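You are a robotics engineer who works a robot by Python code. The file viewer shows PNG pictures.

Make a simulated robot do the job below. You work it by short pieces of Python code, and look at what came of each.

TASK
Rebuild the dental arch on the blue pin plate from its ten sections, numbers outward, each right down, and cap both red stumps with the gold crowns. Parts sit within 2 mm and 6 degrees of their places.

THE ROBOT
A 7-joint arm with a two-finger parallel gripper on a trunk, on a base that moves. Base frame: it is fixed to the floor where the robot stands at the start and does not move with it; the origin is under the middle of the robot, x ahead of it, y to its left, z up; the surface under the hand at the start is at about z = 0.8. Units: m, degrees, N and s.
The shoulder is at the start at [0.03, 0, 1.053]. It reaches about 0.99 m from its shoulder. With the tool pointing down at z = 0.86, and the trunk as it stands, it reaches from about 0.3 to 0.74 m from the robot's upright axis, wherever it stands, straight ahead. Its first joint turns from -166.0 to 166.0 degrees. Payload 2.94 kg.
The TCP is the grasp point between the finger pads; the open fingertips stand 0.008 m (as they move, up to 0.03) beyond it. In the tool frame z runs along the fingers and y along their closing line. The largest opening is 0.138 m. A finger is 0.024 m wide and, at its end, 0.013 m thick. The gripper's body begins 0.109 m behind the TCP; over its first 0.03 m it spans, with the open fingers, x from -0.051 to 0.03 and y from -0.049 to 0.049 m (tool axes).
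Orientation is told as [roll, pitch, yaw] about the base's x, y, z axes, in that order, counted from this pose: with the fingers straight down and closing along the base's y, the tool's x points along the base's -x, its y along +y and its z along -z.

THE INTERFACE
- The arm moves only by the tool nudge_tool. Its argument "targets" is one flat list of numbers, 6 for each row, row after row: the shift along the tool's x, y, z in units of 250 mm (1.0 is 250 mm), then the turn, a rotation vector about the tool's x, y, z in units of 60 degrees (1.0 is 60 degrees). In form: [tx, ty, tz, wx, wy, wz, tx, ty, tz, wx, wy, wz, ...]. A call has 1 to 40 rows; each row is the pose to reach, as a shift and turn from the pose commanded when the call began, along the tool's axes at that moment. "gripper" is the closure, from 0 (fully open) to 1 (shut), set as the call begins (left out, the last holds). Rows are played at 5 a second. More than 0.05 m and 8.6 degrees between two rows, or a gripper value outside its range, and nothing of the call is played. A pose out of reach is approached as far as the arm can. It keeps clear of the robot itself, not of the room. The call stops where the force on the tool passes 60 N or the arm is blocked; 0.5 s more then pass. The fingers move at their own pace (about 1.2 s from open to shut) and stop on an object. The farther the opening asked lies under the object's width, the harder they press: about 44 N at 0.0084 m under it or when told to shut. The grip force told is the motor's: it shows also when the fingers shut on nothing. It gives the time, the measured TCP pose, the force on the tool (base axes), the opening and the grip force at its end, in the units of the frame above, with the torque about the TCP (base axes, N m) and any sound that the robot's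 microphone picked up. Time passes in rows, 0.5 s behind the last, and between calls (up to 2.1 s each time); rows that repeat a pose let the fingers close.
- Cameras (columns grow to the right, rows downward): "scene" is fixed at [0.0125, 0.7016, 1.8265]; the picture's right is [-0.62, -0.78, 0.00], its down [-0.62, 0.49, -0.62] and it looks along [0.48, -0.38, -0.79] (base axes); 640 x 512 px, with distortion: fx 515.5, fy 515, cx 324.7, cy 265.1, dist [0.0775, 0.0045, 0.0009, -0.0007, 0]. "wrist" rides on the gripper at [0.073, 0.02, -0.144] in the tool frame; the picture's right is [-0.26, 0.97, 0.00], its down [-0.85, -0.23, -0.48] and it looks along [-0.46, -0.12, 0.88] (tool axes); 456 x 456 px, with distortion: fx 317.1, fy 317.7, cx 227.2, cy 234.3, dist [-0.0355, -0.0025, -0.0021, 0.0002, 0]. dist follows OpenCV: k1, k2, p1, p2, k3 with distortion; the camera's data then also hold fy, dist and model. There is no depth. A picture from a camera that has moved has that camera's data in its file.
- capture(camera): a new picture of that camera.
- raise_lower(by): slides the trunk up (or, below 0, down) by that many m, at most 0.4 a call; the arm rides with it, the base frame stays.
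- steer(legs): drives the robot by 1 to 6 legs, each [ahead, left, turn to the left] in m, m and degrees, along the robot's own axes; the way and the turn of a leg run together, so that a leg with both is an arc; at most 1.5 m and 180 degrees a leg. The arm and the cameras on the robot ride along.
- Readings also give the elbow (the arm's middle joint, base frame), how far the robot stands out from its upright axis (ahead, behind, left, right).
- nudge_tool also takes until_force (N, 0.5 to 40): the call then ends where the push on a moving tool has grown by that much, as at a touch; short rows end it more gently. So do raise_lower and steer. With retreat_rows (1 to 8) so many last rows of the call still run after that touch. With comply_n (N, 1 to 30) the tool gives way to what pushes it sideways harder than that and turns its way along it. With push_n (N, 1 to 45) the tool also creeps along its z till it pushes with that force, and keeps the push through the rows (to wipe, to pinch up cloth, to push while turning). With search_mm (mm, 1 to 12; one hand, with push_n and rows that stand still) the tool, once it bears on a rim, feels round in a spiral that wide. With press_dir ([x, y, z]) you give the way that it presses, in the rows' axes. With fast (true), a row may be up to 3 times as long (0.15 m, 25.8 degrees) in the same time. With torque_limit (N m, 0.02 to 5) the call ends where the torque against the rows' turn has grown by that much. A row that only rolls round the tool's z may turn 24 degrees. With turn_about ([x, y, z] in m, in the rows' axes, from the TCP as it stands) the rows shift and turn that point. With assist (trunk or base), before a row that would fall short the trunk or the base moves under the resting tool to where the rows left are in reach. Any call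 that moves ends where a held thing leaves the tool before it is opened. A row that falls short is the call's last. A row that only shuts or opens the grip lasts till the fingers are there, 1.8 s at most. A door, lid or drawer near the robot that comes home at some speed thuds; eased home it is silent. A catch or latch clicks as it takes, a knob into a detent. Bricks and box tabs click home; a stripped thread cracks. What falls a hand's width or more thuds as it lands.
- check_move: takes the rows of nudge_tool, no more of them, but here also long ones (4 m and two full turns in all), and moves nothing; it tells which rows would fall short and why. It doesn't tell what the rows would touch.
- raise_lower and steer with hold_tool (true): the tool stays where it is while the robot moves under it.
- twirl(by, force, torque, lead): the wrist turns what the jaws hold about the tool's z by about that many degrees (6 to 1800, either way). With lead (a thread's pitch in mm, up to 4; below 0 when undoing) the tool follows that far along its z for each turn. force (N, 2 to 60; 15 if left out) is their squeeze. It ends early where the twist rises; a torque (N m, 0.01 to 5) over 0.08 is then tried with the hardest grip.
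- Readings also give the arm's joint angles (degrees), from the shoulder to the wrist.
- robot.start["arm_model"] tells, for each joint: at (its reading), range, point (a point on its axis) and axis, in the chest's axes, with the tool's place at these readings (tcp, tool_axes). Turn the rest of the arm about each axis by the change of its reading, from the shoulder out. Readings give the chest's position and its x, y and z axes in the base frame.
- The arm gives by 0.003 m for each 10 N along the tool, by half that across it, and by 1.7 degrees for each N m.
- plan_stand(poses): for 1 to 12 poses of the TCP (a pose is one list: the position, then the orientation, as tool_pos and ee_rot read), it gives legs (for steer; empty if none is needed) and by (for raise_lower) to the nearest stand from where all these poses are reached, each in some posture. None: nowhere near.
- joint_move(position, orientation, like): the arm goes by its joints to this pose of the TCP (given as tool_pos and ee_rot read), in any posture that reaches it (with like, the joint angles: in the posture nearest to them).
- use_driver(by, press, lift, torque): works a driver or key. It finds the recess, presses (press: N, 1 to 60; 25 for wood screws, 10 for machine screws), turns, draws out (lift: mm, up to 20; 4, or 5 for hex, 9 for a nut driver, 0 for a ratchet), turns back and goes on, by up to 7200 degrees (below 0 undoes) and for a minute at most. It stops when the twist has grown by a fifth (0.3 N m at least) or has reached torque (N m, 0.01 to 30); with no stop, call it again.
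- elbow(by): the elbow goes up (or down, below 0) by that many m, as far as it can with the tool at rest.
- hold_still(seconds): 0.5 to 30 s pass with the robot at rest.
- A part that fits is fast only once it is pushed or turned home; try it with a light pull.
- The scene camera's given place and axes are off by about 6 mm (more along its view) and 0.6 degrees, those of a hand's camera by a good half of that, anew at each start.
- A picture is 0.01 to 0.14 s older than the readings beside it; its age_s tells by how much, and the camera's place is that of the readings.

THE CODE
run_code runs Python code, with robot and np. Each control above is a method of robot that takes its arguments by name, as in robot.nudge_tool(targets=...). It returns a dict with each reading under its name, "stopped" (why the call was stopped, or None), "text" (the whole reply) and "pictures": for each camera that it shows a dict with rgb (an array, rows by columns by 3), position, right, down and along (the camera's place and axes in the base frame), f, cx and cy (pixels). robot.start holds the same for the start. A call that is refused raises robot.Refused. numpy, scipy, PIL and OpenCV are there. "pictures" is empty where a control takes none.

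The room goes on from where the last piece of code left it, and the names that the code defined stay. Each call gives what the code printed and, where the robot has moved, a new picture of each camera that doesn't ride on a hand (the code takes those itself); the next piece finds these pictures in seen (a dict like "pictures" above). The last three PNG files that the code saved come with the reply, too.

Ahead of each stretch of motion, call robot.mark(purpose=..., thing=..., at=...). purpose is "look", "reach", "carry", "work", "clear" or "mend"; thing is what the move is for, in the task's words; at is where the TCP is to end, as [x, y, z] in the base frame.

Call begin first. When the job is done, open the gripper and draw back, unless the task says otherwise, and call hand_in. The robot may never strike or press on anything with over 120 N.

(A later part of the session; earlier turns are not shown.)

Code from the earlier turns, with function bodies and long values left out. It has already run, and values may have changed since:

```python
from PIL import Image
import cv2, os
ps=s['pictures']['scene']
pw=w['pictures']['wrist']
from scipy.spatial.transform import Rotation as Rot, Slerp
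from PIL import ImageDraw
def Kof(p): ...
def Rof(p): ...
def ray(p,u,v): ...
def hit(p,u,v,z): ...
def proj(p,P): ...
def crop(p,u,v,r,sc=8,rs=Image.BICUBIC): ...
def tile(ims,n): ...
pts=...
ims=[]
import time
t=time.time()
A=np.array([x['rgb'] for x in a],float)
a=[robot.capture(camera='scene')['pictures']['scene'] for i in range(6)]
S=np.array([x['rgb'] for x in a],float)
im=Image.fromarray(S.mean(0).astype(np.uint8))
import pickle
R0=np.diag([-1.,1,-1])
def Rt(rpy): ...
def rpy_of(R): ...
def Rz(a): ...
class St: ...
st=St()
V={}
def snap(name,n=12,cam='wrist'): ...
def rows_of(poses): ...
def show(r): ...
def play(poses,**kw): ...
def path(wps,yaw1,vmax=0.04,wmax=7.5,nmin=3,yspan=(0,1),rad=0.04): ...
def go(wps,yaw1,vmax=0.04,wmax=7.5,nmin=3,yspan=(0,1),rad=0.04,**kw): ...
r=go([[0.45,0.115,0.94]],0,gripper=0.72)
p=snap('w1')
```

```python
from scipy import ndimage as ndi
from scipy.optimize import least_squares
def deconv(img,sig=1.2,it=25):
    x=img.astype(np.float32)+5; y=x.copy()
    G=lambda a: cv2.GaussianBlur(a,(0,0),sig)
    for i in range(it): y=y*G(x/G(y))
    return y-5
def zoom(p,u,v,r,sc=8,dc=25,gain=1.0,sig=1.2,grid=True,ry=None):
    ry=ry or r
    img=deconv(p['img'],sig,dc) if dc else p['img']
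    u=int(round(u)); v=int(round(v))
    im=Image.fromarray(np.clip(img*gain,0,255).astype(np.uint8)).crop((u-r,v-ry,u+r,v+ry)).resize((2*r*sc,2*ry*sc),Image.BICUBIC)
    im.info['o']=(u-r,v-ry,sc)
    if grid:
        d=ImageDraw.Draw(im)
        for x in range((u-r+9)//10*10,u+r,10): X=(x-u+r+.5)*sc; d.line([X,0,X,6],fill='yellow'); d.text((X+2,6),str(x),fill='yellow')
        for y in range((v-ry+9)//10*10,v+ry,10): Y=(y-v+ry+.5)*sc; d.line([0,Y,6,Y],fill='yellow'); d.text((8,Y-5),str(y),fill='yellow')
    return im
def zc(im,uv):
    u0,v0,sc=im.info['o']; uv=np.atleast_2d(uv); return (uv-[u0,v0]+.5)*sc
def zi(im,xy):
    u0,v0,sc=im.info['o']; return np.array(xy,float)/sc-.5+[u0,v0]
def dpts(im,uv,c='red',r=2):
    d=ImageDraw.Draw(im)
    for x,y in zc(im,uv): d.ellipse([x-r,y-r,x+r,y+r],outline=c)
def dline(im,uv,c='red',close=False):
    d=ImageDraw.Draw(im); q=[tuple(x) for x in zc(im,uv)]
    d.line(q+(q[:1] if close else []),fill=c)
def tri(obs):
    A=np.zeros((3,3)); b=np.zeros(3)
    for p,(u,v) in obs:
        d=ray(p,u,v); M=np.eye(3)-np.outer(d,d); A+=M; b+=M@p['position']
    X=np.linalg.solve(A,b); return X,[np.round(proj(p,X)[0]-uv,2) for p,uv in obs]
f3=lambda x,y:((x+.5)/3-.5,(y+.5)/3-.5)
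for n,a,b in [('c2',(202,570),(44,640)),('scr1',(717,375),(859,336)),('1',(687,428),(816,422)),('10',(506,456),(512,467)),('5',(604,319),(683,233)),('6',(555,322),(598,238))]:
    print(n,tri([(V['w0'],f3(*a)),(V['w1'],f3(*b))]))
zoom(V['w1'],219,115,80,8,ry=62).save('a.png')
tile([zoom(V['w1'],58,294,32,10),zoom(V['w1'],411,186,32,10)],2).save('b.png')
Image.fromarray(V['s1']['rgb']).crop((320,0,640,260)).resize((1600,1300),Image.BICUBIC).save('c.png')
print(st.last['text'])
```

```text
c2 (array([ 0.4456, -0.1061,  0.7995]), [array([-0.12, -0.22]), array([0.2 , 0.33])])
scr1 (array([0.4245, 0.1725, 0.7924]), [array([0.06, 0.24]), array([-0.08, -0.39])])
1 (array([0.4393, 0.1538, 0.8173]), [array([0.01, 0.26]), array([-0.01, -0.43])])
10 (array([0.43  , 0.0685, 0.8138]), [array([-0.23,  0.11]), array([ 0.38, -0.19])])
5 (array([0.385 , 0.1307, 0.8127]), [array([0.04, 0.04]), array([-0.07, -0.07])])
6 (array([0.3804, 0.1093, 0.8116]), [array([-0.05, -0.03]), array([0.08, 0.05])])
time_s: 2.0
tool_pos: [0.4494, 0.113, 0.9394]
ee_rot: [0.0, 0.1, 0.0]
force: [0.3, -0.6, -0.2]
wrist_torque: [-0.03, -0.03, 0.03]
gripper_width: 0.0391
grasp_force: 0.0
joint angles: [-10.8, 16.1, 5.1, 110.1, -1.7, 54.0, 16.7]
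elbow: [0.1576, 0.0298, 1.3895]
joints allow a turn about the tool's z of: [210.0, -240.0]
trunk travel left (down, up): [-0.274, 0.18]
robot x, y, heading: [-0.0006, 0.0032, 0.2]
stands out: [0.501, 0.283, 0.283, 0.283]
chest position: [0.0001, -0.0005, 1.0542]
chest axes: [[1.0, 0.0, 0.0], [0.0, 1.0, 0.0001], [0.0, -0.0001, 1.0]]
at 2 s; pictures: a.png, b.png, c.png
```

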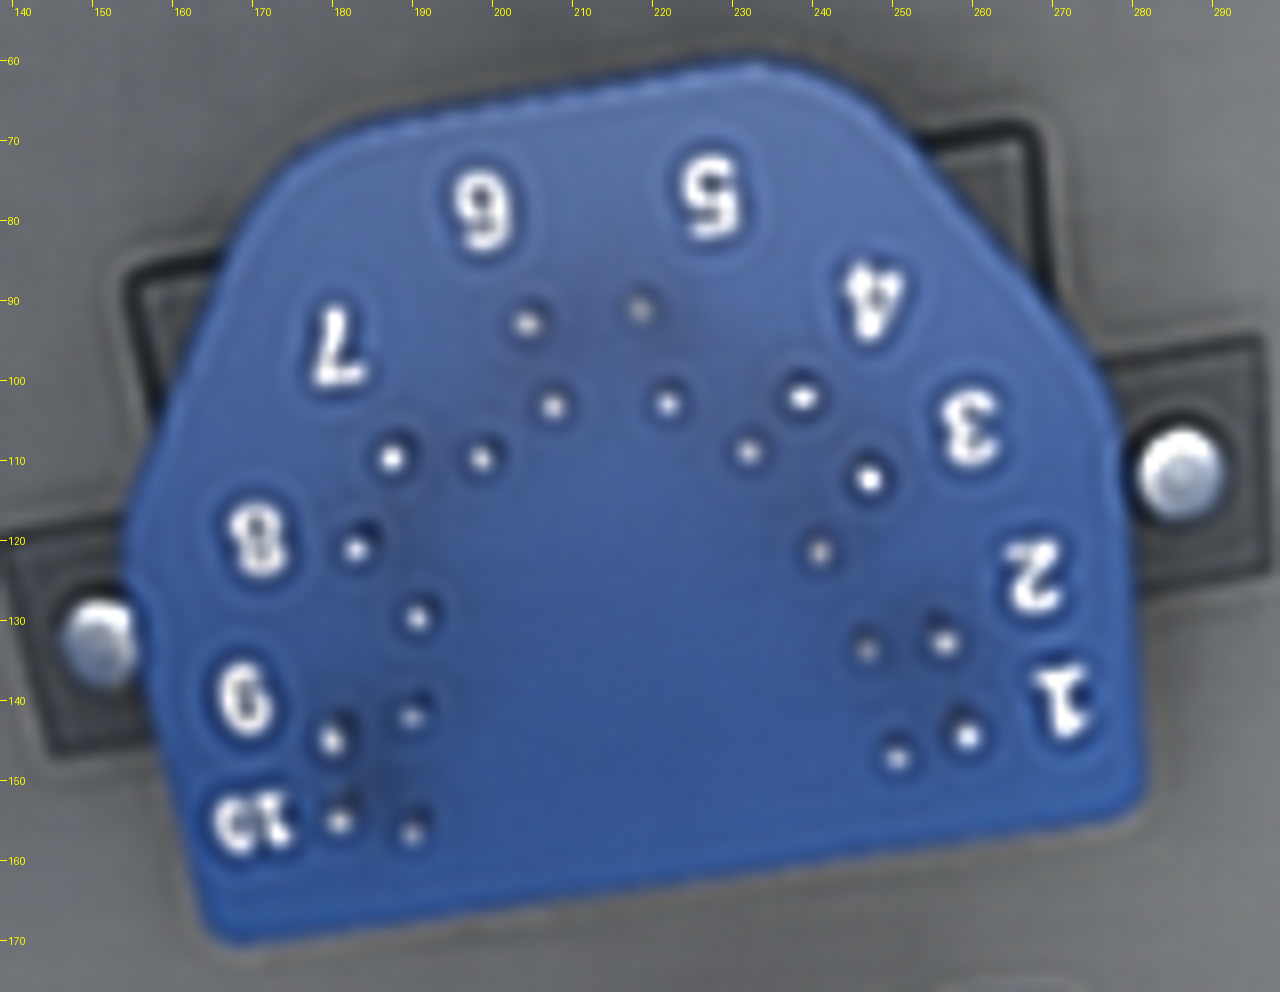

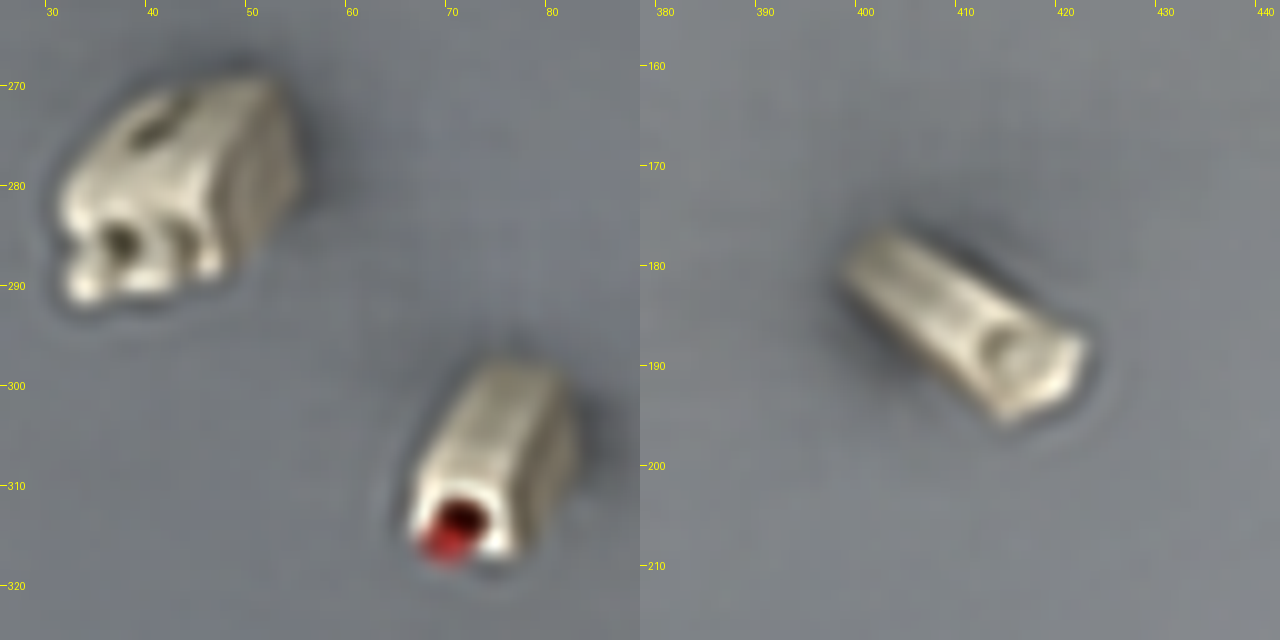

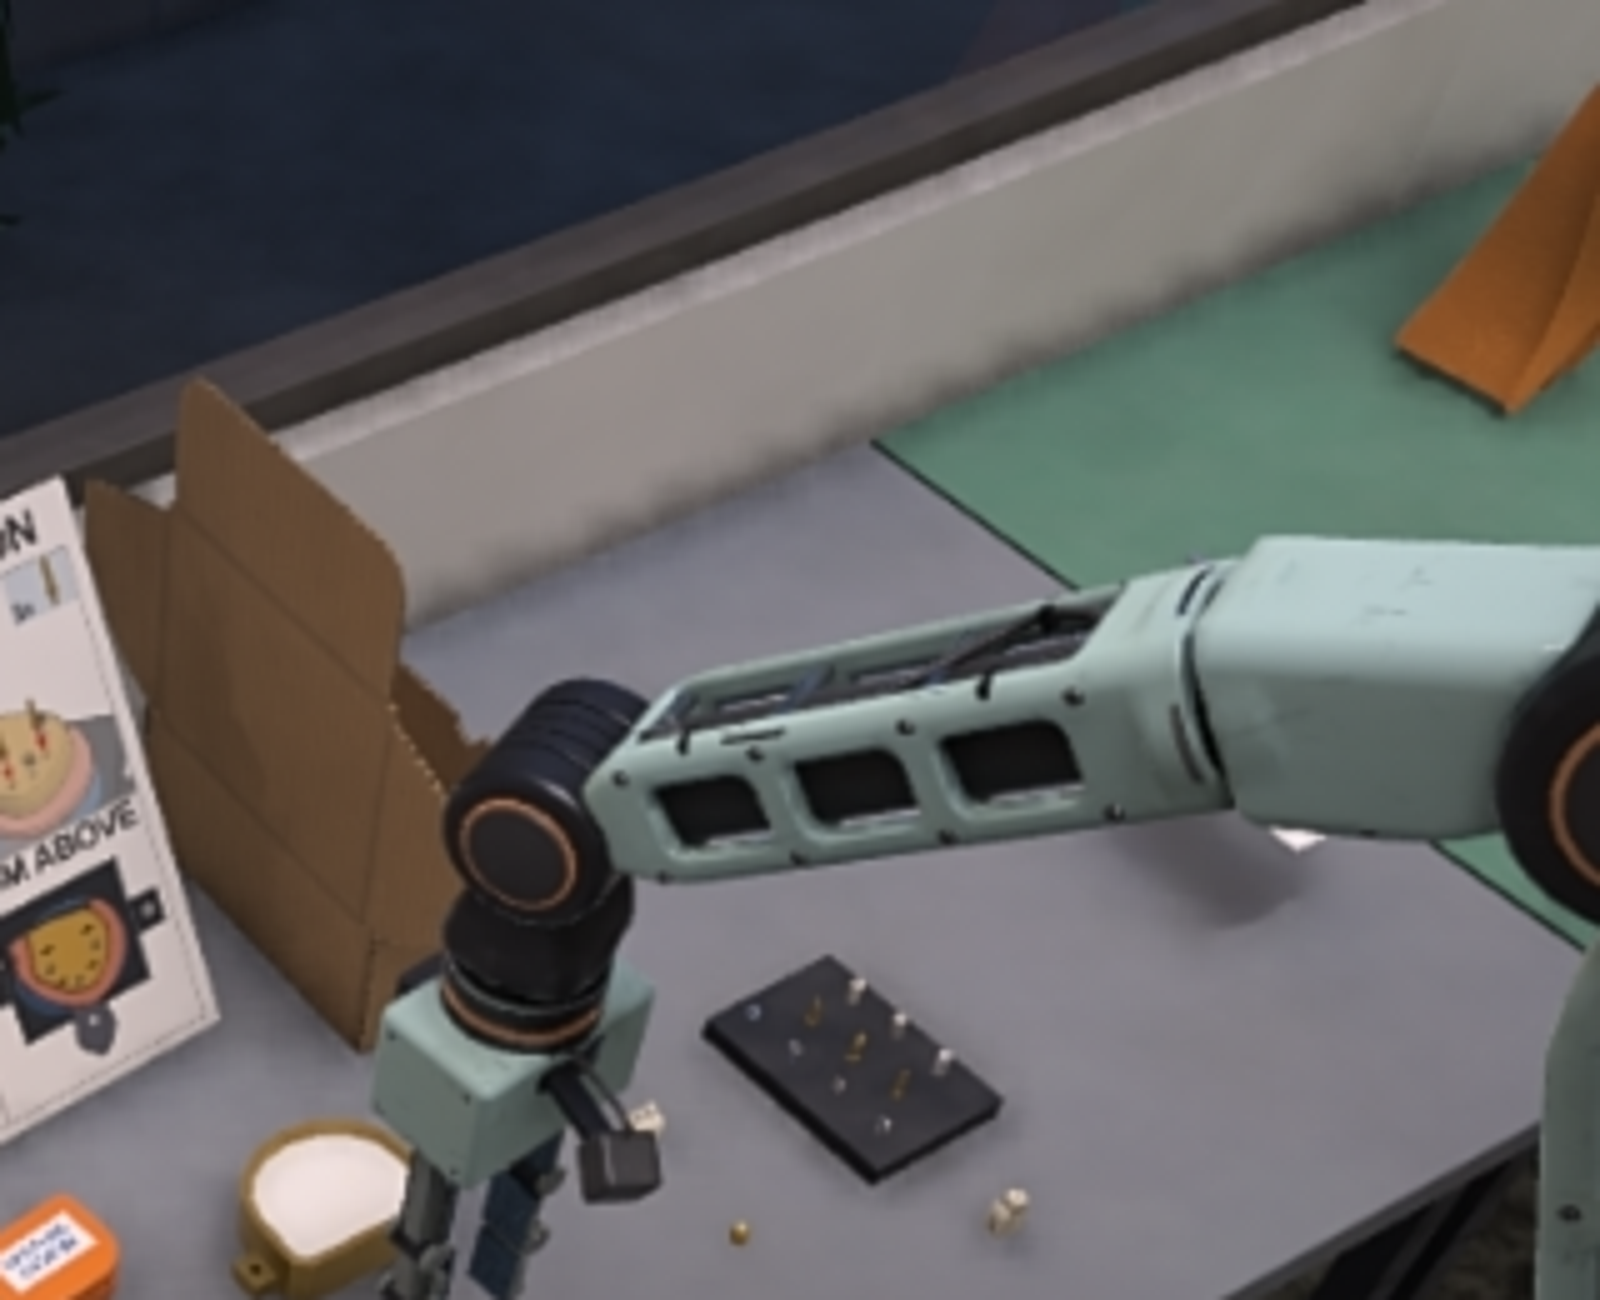

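```python
im=zoom(V['w1'],219,115,80,8,ry=62)
pin_xy={1:((968,736),(897,758)),2:((945,642),(867,650)),3:((870,479),(820,552)),4:((803,397),(749,452)),5:((641,310),(668,403)),6:((528,323),(553,406)),7:((392,458),(482,459)),8:((356,549),(418,618)),9:((332,740),(412,717)),10:((339,821),(412,833))}
num_xy={1:(1063,700),2:(1034,577),3:(970,428),4:(874,300),5:(711,197),6:(483,210),7:(338,348),8:(258,540),9:(245,698),10:(252,823)}
def peak(img,uv,r=2):
    g=img[...,0]; u,v=np.round(uv).astype(int)
    sub=g[v-r:v+r+1,u-r:u+r+1]; j,i=np.unravel_index(sub.argmax(),sub.shape); u+=i-r; v+=j-r
    s=g[v-2:v+3,u-2:u+3]; s=np.maximum(s-(s.min()*.6+s.max()*.4),0); yy,xx=np.mgrid[-2:3,-2:3]
    return np.array([u+(s*xx).sum()/s.sum(),v+(s*yy).sum()/s.sum()])
d1=deconv(V['w1']['img'],1.2,8)
pin_uv1={k:[peak(d1,zi(im,x)) for x in v] for k,v in pin_xy.items()}
num_uv1={k:zi(im,v) for k,v in num_xy.items()}
prev=None
for k in pin_xy:
    o,i=[hit(V['w1'],*uv,0.821)[:2]*1000 for uv in pin_uv1[k]]; n=hit(V['w1'],*num_uv1[k],0.814)[:2]*1000
    m=(o+i)/2
    print(k,'mid',m.round(1),'len %.1f ang %.0f'%(np.linalg.norm(o-i),np.degrees(np.arctan2(*(o-i)[::-1]))%360),'num',n.round(1),'d %.1f ang %.0f'%(np.linalg.norm(n-m),np.degrees(np.arctan2(*(n-m)[::-1]))%360), 'step',None if prev is None else round(np.linalg.norm(m-prev),1)); prev=m
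def ortho(p,c,half,z,res=0.0001,dc=25,img=None):
    n=int(2*half/res); g=(np.arange(n)-n/2+.5)*res
    X,Y=np.meshgrid(c[0]-g,c[1]-g,indexing='ij')
    uv=fproj(p,np.stack([X.ravel(),Y.ravel(),np.full(X.size,z)],1)).reshape(n,n,2).astype(np.float32)
    if img is None: img=deconv(p['img'],1.2,dc) if dc else p['img']
    return cv2.remap(img,uv[...,0],uv[...,1],cv2.INTER_CUBIC)
def fproj(p,P):
    Q=(np.atleast_2d(P)-p['position'])@Rof(p); x=Q[:,0]/Q[:,2]; y=Q[:,1]/Q[:,2]
    k1,k2,p1,p2,k3=p['dist']; r2=x*x+y*y; f=1+k1*r2+k2*r2*r2
    return np.stack([p['f']*(x*f+2*p1*x*y+p2*(r2+2*x*x))+p['cx'],p['fy']*(y*f+p1*(r2+2*y*y)+2*p2*x*y)+p['cy']],1)
toim=lambda a: Image.fromarray(np.clip(a,0,255).astype(np.uint8))
toim(ortho(V['w1'],(0.41,0.115),0.06,0.814)).save('a.png')
zoom(V['w1'],225,215,70,9).save('b.png')
try:
    import matplotlib; print(matplotlib.__version__)
except Exception as e: print(e)
print(os.cpu_count())
```

```text
1 mid [439.7 139.4] len 7.5 ang 92 num [440.1 153.8] d 14.4 ang 88 step None
2 mid [429.2 139.2] len 7.8 ang 80 num [427.2 153.4] d 14.4 ang 98 step 10.5
3 mid [415.5 136.2] len 8.3 ang 130 num [411.6 150.2] d 14.6 ang 105 step 14.1
4 mid [405.6 131.7] len 7.2 ang 118 num [397.8 143.7] d 14.3 ang 123 step 10.8
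5 mid [396.6 122. ] len 8.8 ang 182 num [384.8 130.8] d 14.7 ang 143 step 13.2
6 mid [394.5 111.3] len 7.7 ang 182 num [380.2 109.4] d 14.4 ang 187 step 10.9
7 mid [399.8  99.1] len 8.7 ang 255 num [388.1  92. ] d 13.7 ang 211 step 13.3
8 mid [409.7  90.7] len 8.7 ang 206 num [403.   78.3] d 14.1 ang 242 step 13.0
9 mid [422.8  84.7] len 8.6 ang 270 num [417.5  71.7] d 14.1 ang 248 step 14.4
10 mid [432.6  81.8] len 7.6 ang 245 num [430.   67.9] d 14.2 ang 260 step 10.1
No module named 'matplotlib'
2
at 2 s; pictures: a.png, b.png
```

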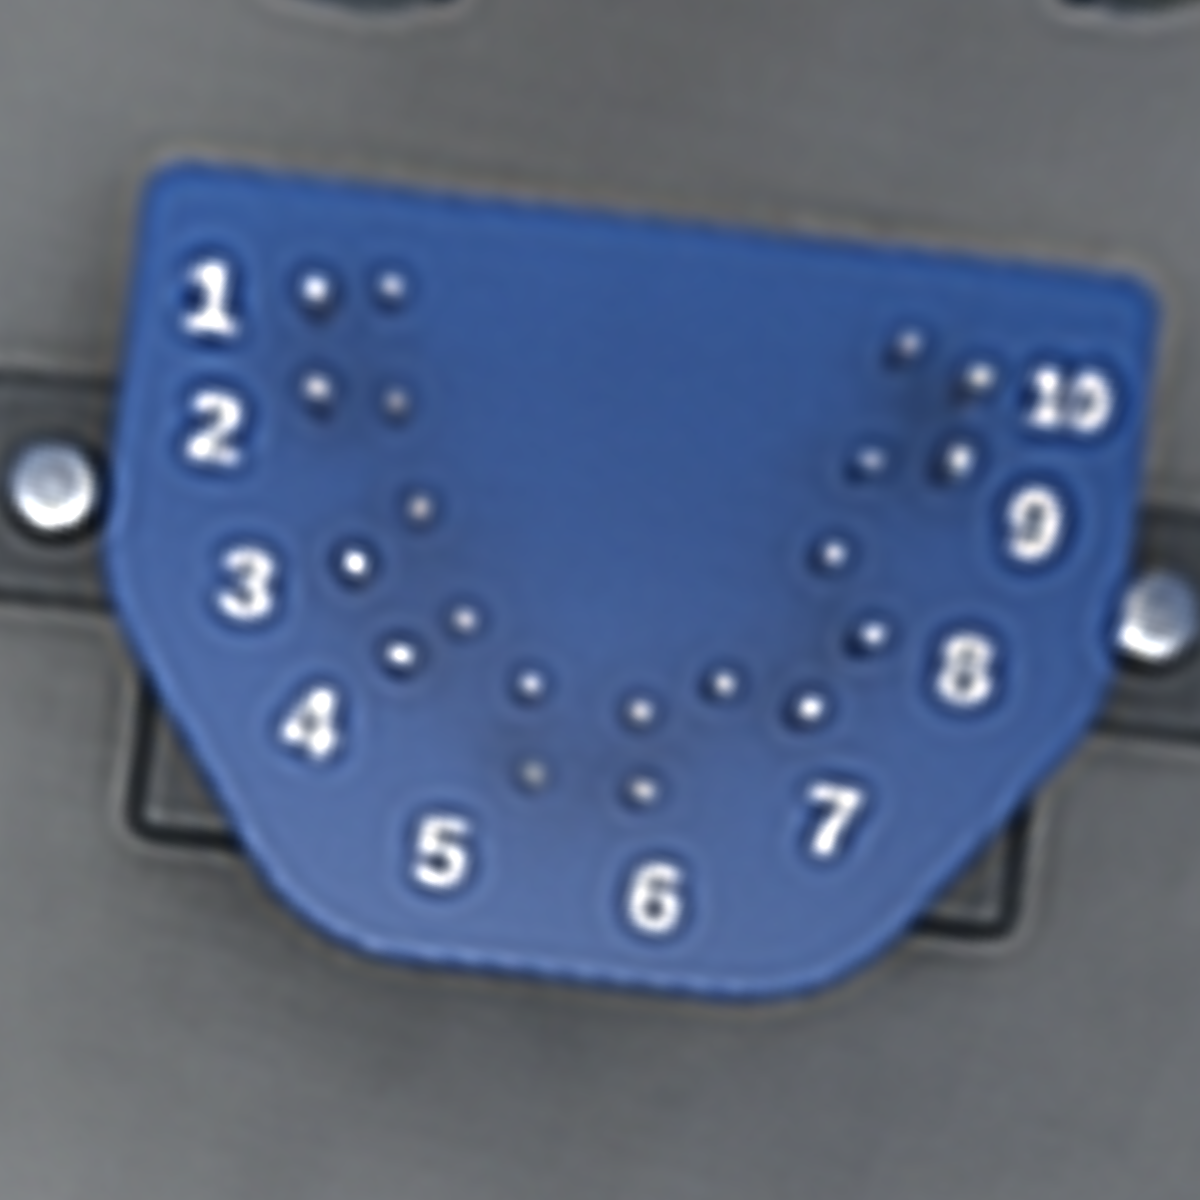

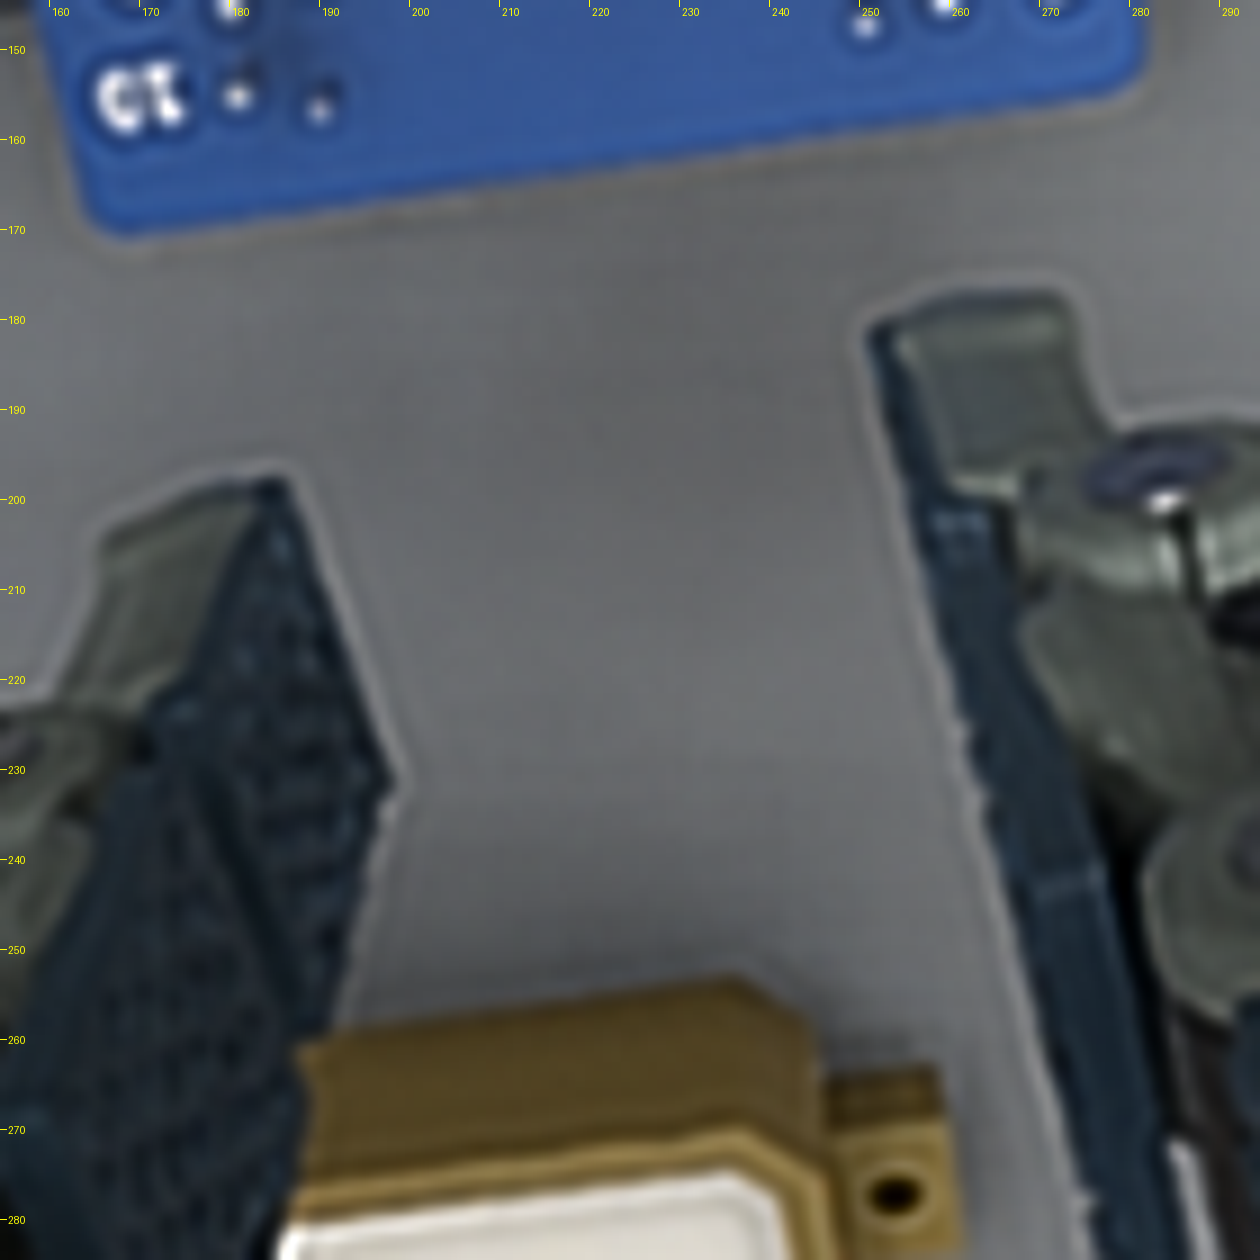

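```python
p=V['w1']; Rr=Rt(p['rd']['ee_rot']); tp=np.array(p['rd']['tool_pos'])
for nm in ['w0','w1']:
    q=V[nm]; Rq=Rt(q['rd']['ee_rot']); print(Rq.T@(q['position']-q['rd']['tool_pos'])); print(Rq.T@Rof(q))
pt=dict(p); pt['position']=Rr.T@(p['position']-tp); Rc=Rr.T@Rof(p); pt['right'],pt['down'],pt['along']=Rc.T
for z in (0.02,0.025,0.03):
    print(z,[hit(pt,*uv,z) for uv in [(186.5,197.5),(199,231.5),(250.5,181)]])
robot.mark(purpose='look',thing='blue pin plate',at=[0.485,0.125,0.853])
r=go([[0.485,0.125,0.853]],-10)
p=snap('w2',20)
Image.fromarray(p['rgb']).resize((1368,1368),Image.BICUBIC).save('w.png')
```

```text
[ 0.0735  0.0197 -0.1444]
[[-0.2607 -0.8491 -0.4595]
 [ 0.9654 -0.2282 -0.126 ]
 [ 0.0022 -0.4764  0.8792]]
[ 0.0732  0.0204 -0.1436]
[[-0.2625 -0.8489 -0.4589]
 [ 0.9649 -0.2303 -0.1258]
 [ 0.0011 -0.4758  0.8796]]
0.02 [array([ 0.0159, -0.0186,  0.02  ]), array([-0.0061, -0.0184,  0.02  ]), array([0.0159, 0.0176, 0.02  ])]
0.025 [array([ 0.0142, -0.0198,  0.025 ]), array([-0.0085, -0.0196,  0.025 ]), array([0.0142, 0.0176, 0.025 ])]
0.03 [array([ 0.0124, -0.021 ,  0.03  ]), array([-0.0109, -0.0208,  0.03  ]), array([0.0124, 0.0175, 0.03  ])]
t 3.3 pos [0.4847, 0.125, 0.854] rot [-0.2, 0.3, -10.0] F [0.6, 0.3, -0.9] T [0.04, -0.02, 0.0] w 0.0391 g 0.1 stop None
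   cmd [0.485 0.125 0.853] [  0.   0. -10.] q [-13.2, 29.0, 2.7, 106.8, -1.9, 44.6, 26.9] trunk [-0.274, 0.18]
   > joints allow a turn about the tool's z of: [200.0, -250.0]
at 3 s; pictures: scene, w.png
```

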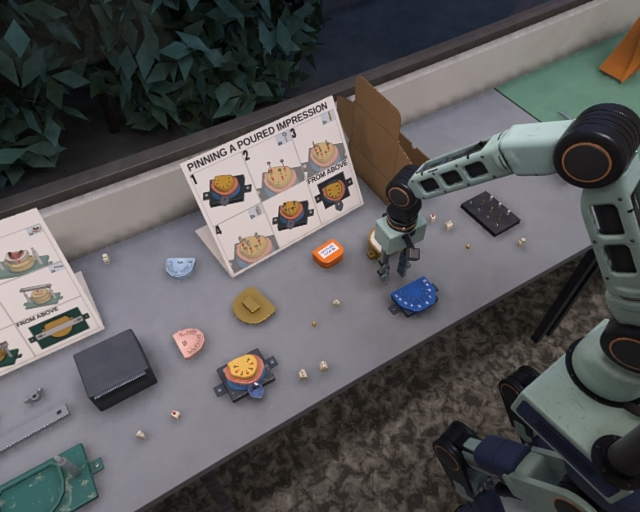

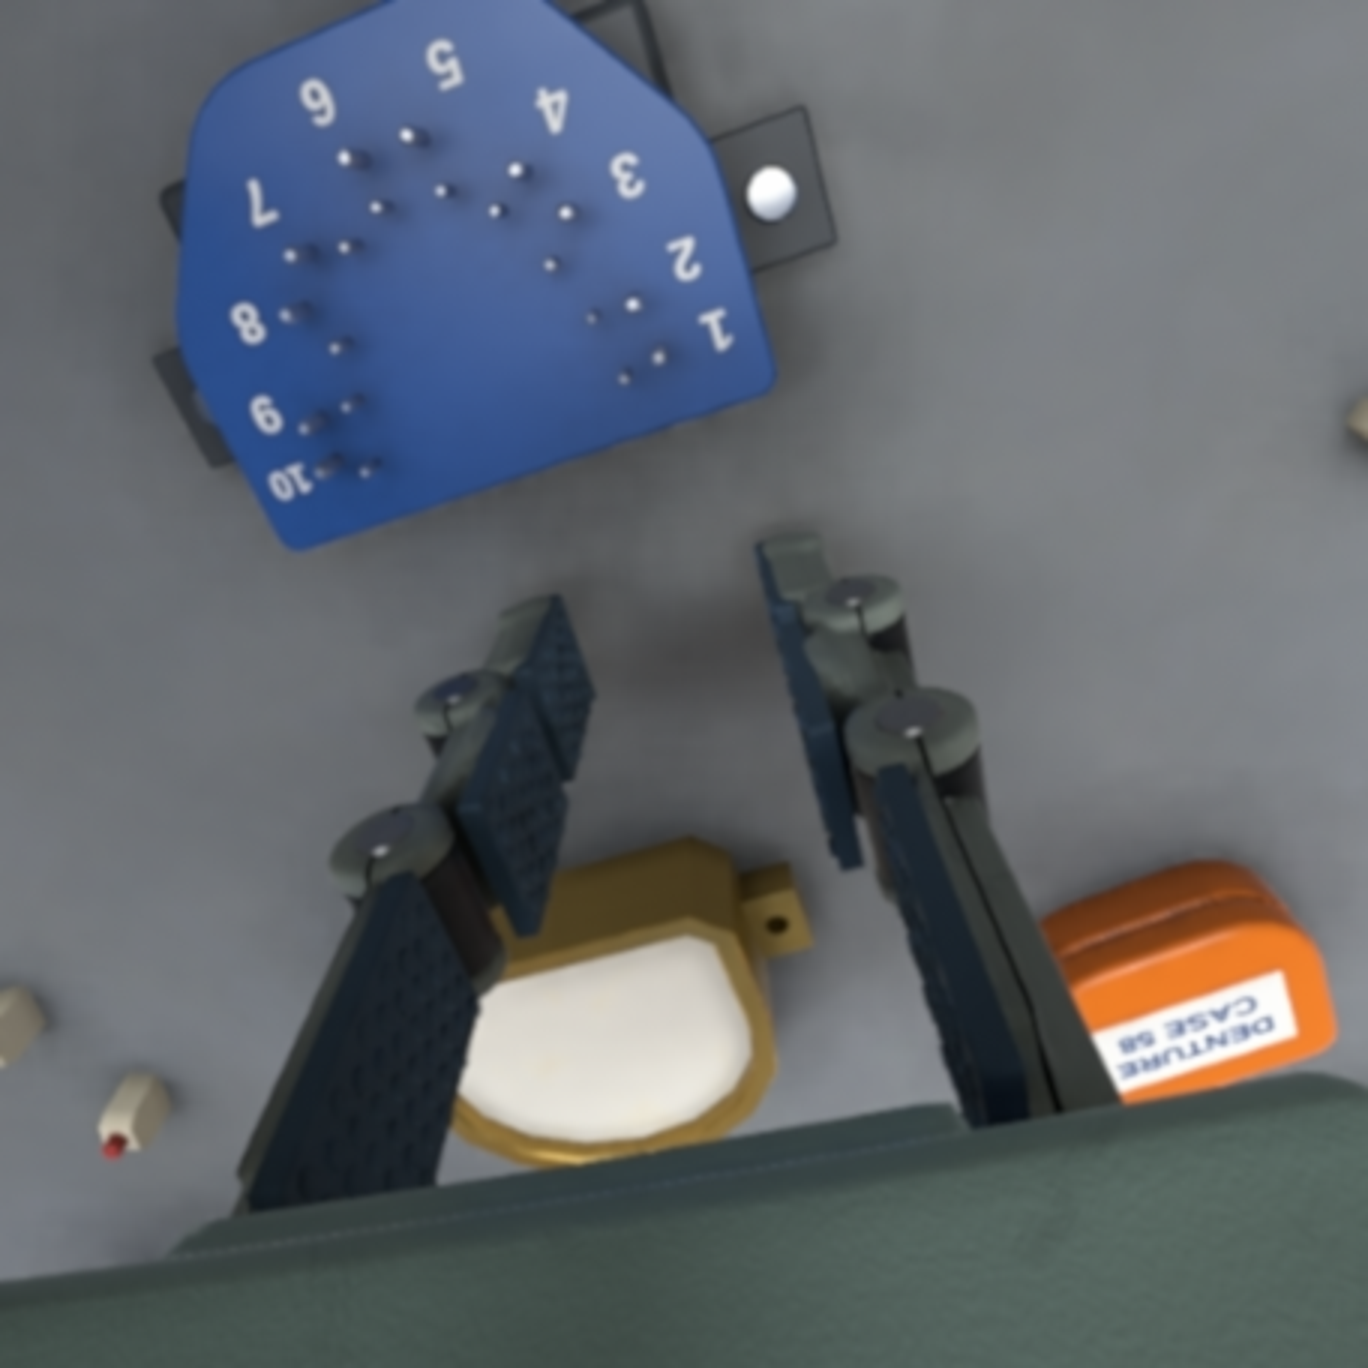

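```python
zoom(V['w2'],165,90,90,8).save('a.png')
print(tri([(V['w0'],(324.2,174.4)),(V['w1'],(420,192.5))]))
print([hit(V['w1'],*uv,0.79) for uv in [(398,180.5),(403,175.5)]])
robot.mark(purpose='reach',thing='single front tooth section',at=[0.53,0.262,0.872])
r=go([[0.53,0.262,0.872]],-45,gripper=0.78)
p=snap('B0',20)
Image.fromarray(p['rgb']).resize((1368,1368),Image.BICUBIC).save('w.png')
for nm in ['w0','w1','w2','B0']:
    q=V[nm]; Rq=Rt(q['rd']['ee_rot']); print(Rq.T@(q['position']-q['rd']['tool_pos']), q['cmd_R'].T@(q['position']-q['cmd_p']), Rot.from_matrix(Rq.T@Rof(q)).as_euler('zyx',degrees=True),Rot.from_matrix(q['cmd_R'].T@Rof(q)).as_euler('zyx',degrees=True))
```

```text
(array([0.5194, 0.2751, 0.8156]), [array([-0.09,  0.37]), array([ 0.18, -0.59])])
[array([0.5152, 0.2671, 0.79  ]), array([0.5113, 0.272 , 0.79  ])]
t 5.3 pos [0.5304, 0.2607, 0.871] rot [-0.1, 0.1, -45.1] F [0.0, -0.1, 0.0] T [0.0, 0.04, 0.02] w 0.0301 g 0.0 stop None
   cmd [0.53  0.262 0.872] [  0.   0. -45.] q [-30.5, 39.6, -4.5, 84.3, 3.6, 56.4, 70.2] trunk [-0.274, 0.18]
   > joints allow a turn about the tool's z of: [130.0, -280.0]
[ 0.0735  0.0197 -0.1444] [ 0.0732  0.0196 -0.1441] [107.0697 -27.3523   8.1584] [107.0697 -27.3523   8.0584]
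[ 0.0732  0.0204 -0.1436] [ 0.0735  0.0184 -0.1431] [107.1807 -27.3138   8.1389] [107.1648 -27.2148   8.1316]
[ 0.0723  0.0195 -0.1432] [ 0.0719  0.0199 -0.1445] [107.2038 -27.3432   8.1257] [107.1551 -27.0463   8.3034]
[ 0.073   0.0206 -0.1448] [ 0.0715  0.0203 -0.1439] [107.2684 -27.1609   8.1257] [107.3634 -27.0476   8.2689]
at 5 s; pictures: scene, a.png, w.png
```

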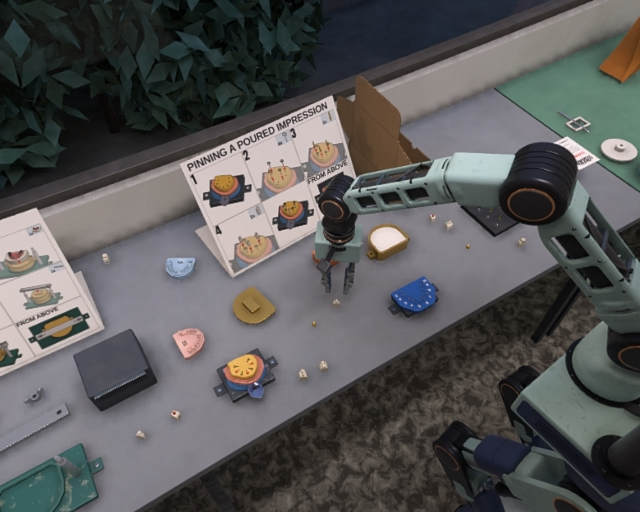

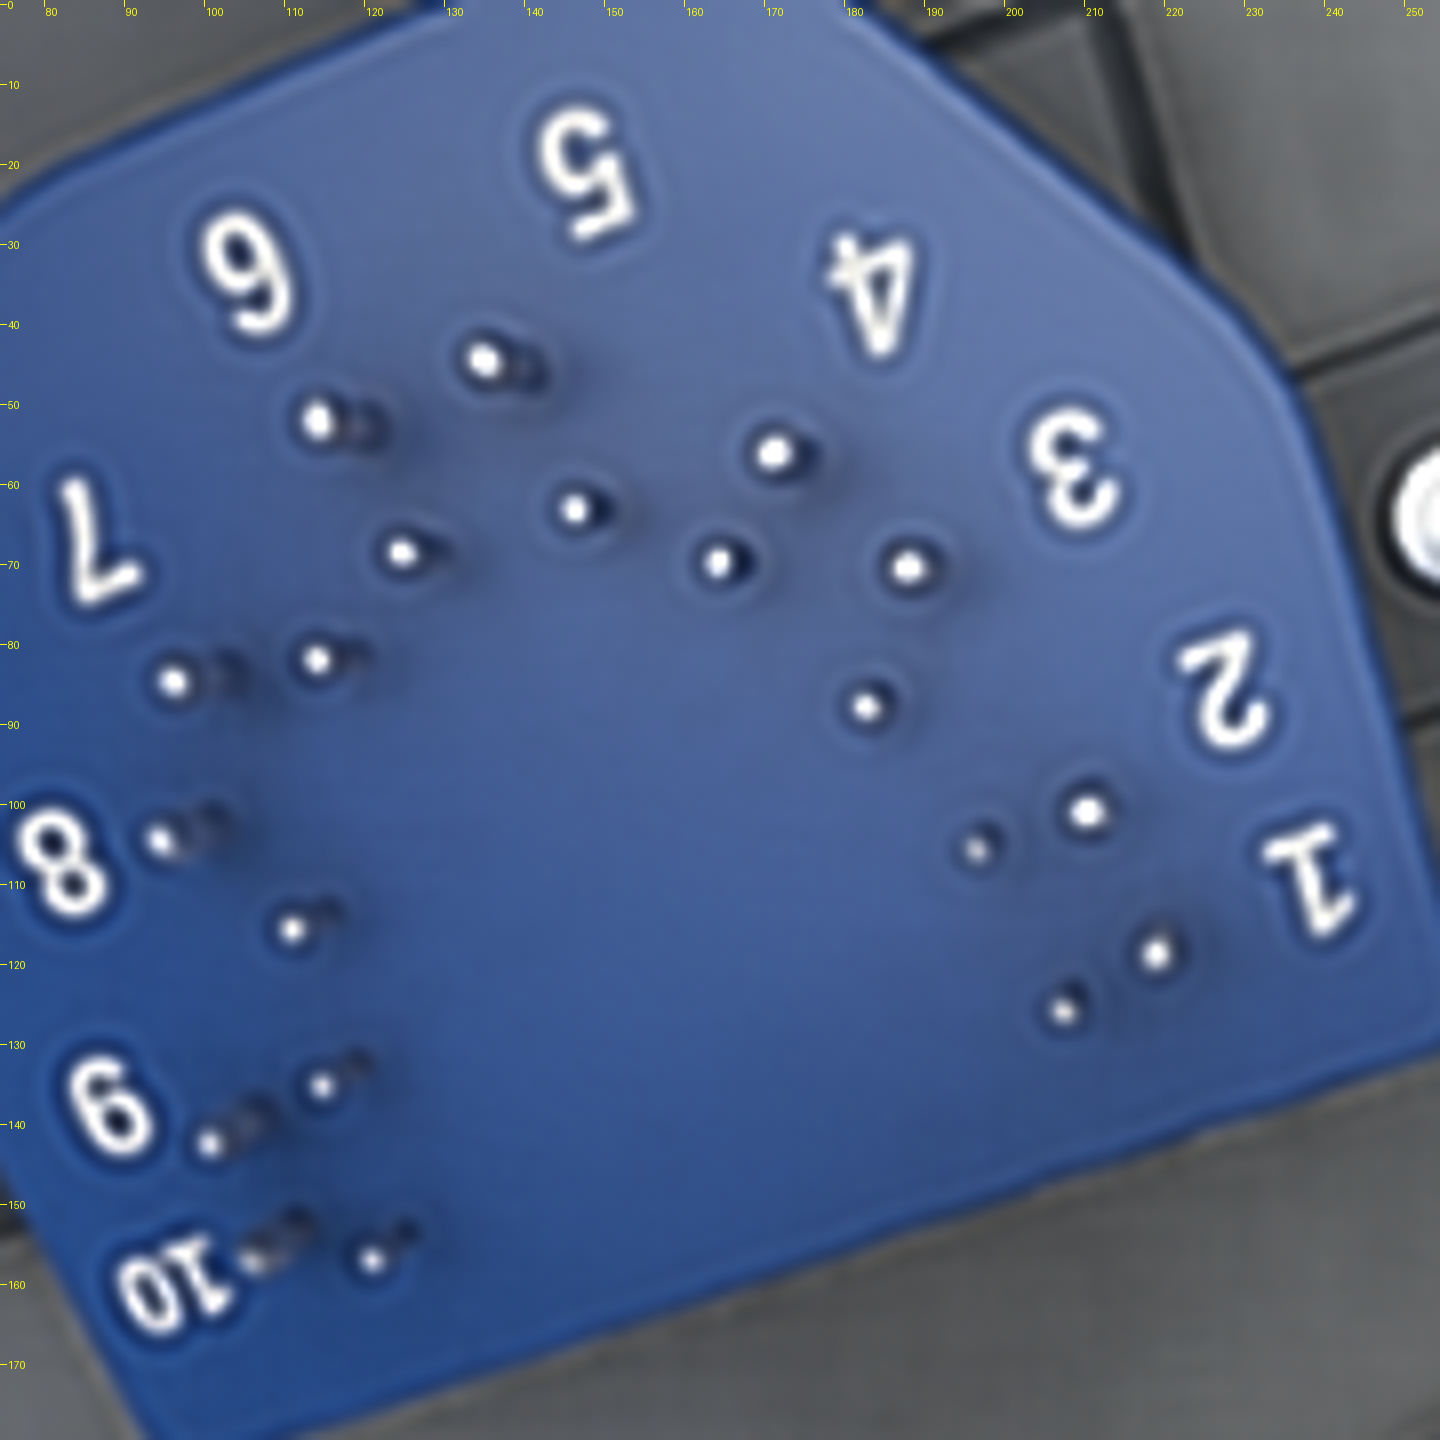

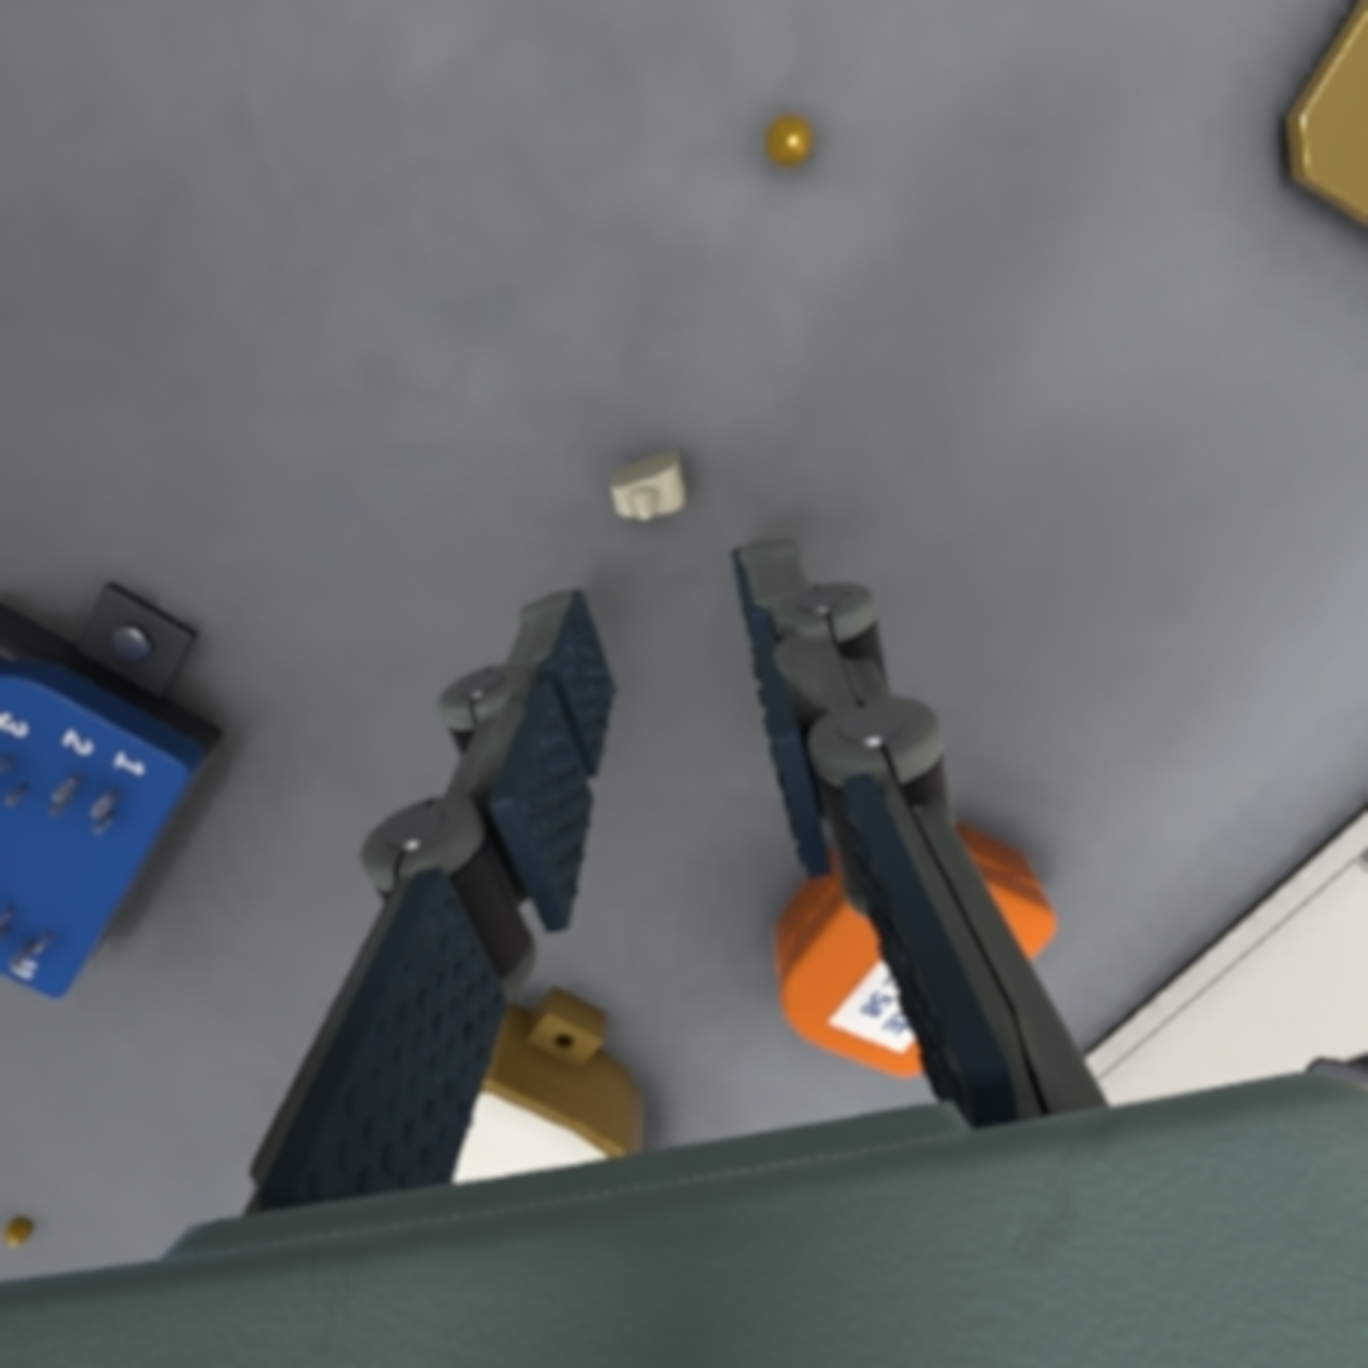

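```python
tile([zoom(V['B0'],216,162,20,16),zoom(V['B0'],263,47,20,16),zoom(V['w2'],45,372,20,16),zoom(V['w1'],411,186,20,16)],2).save('a.png')
zoom(V['B0'],40,270,40,10,ry=66,gain=1.5).save('b.png')
from PIL import ImageFont
import glob
print(glob.glob('/usr/share/fonts/**/*.ttf',recursive=True)[:20], Image.__version__)
```

```text
[] 12.3.0
at 5 s; pictures: a.png, b.png
```

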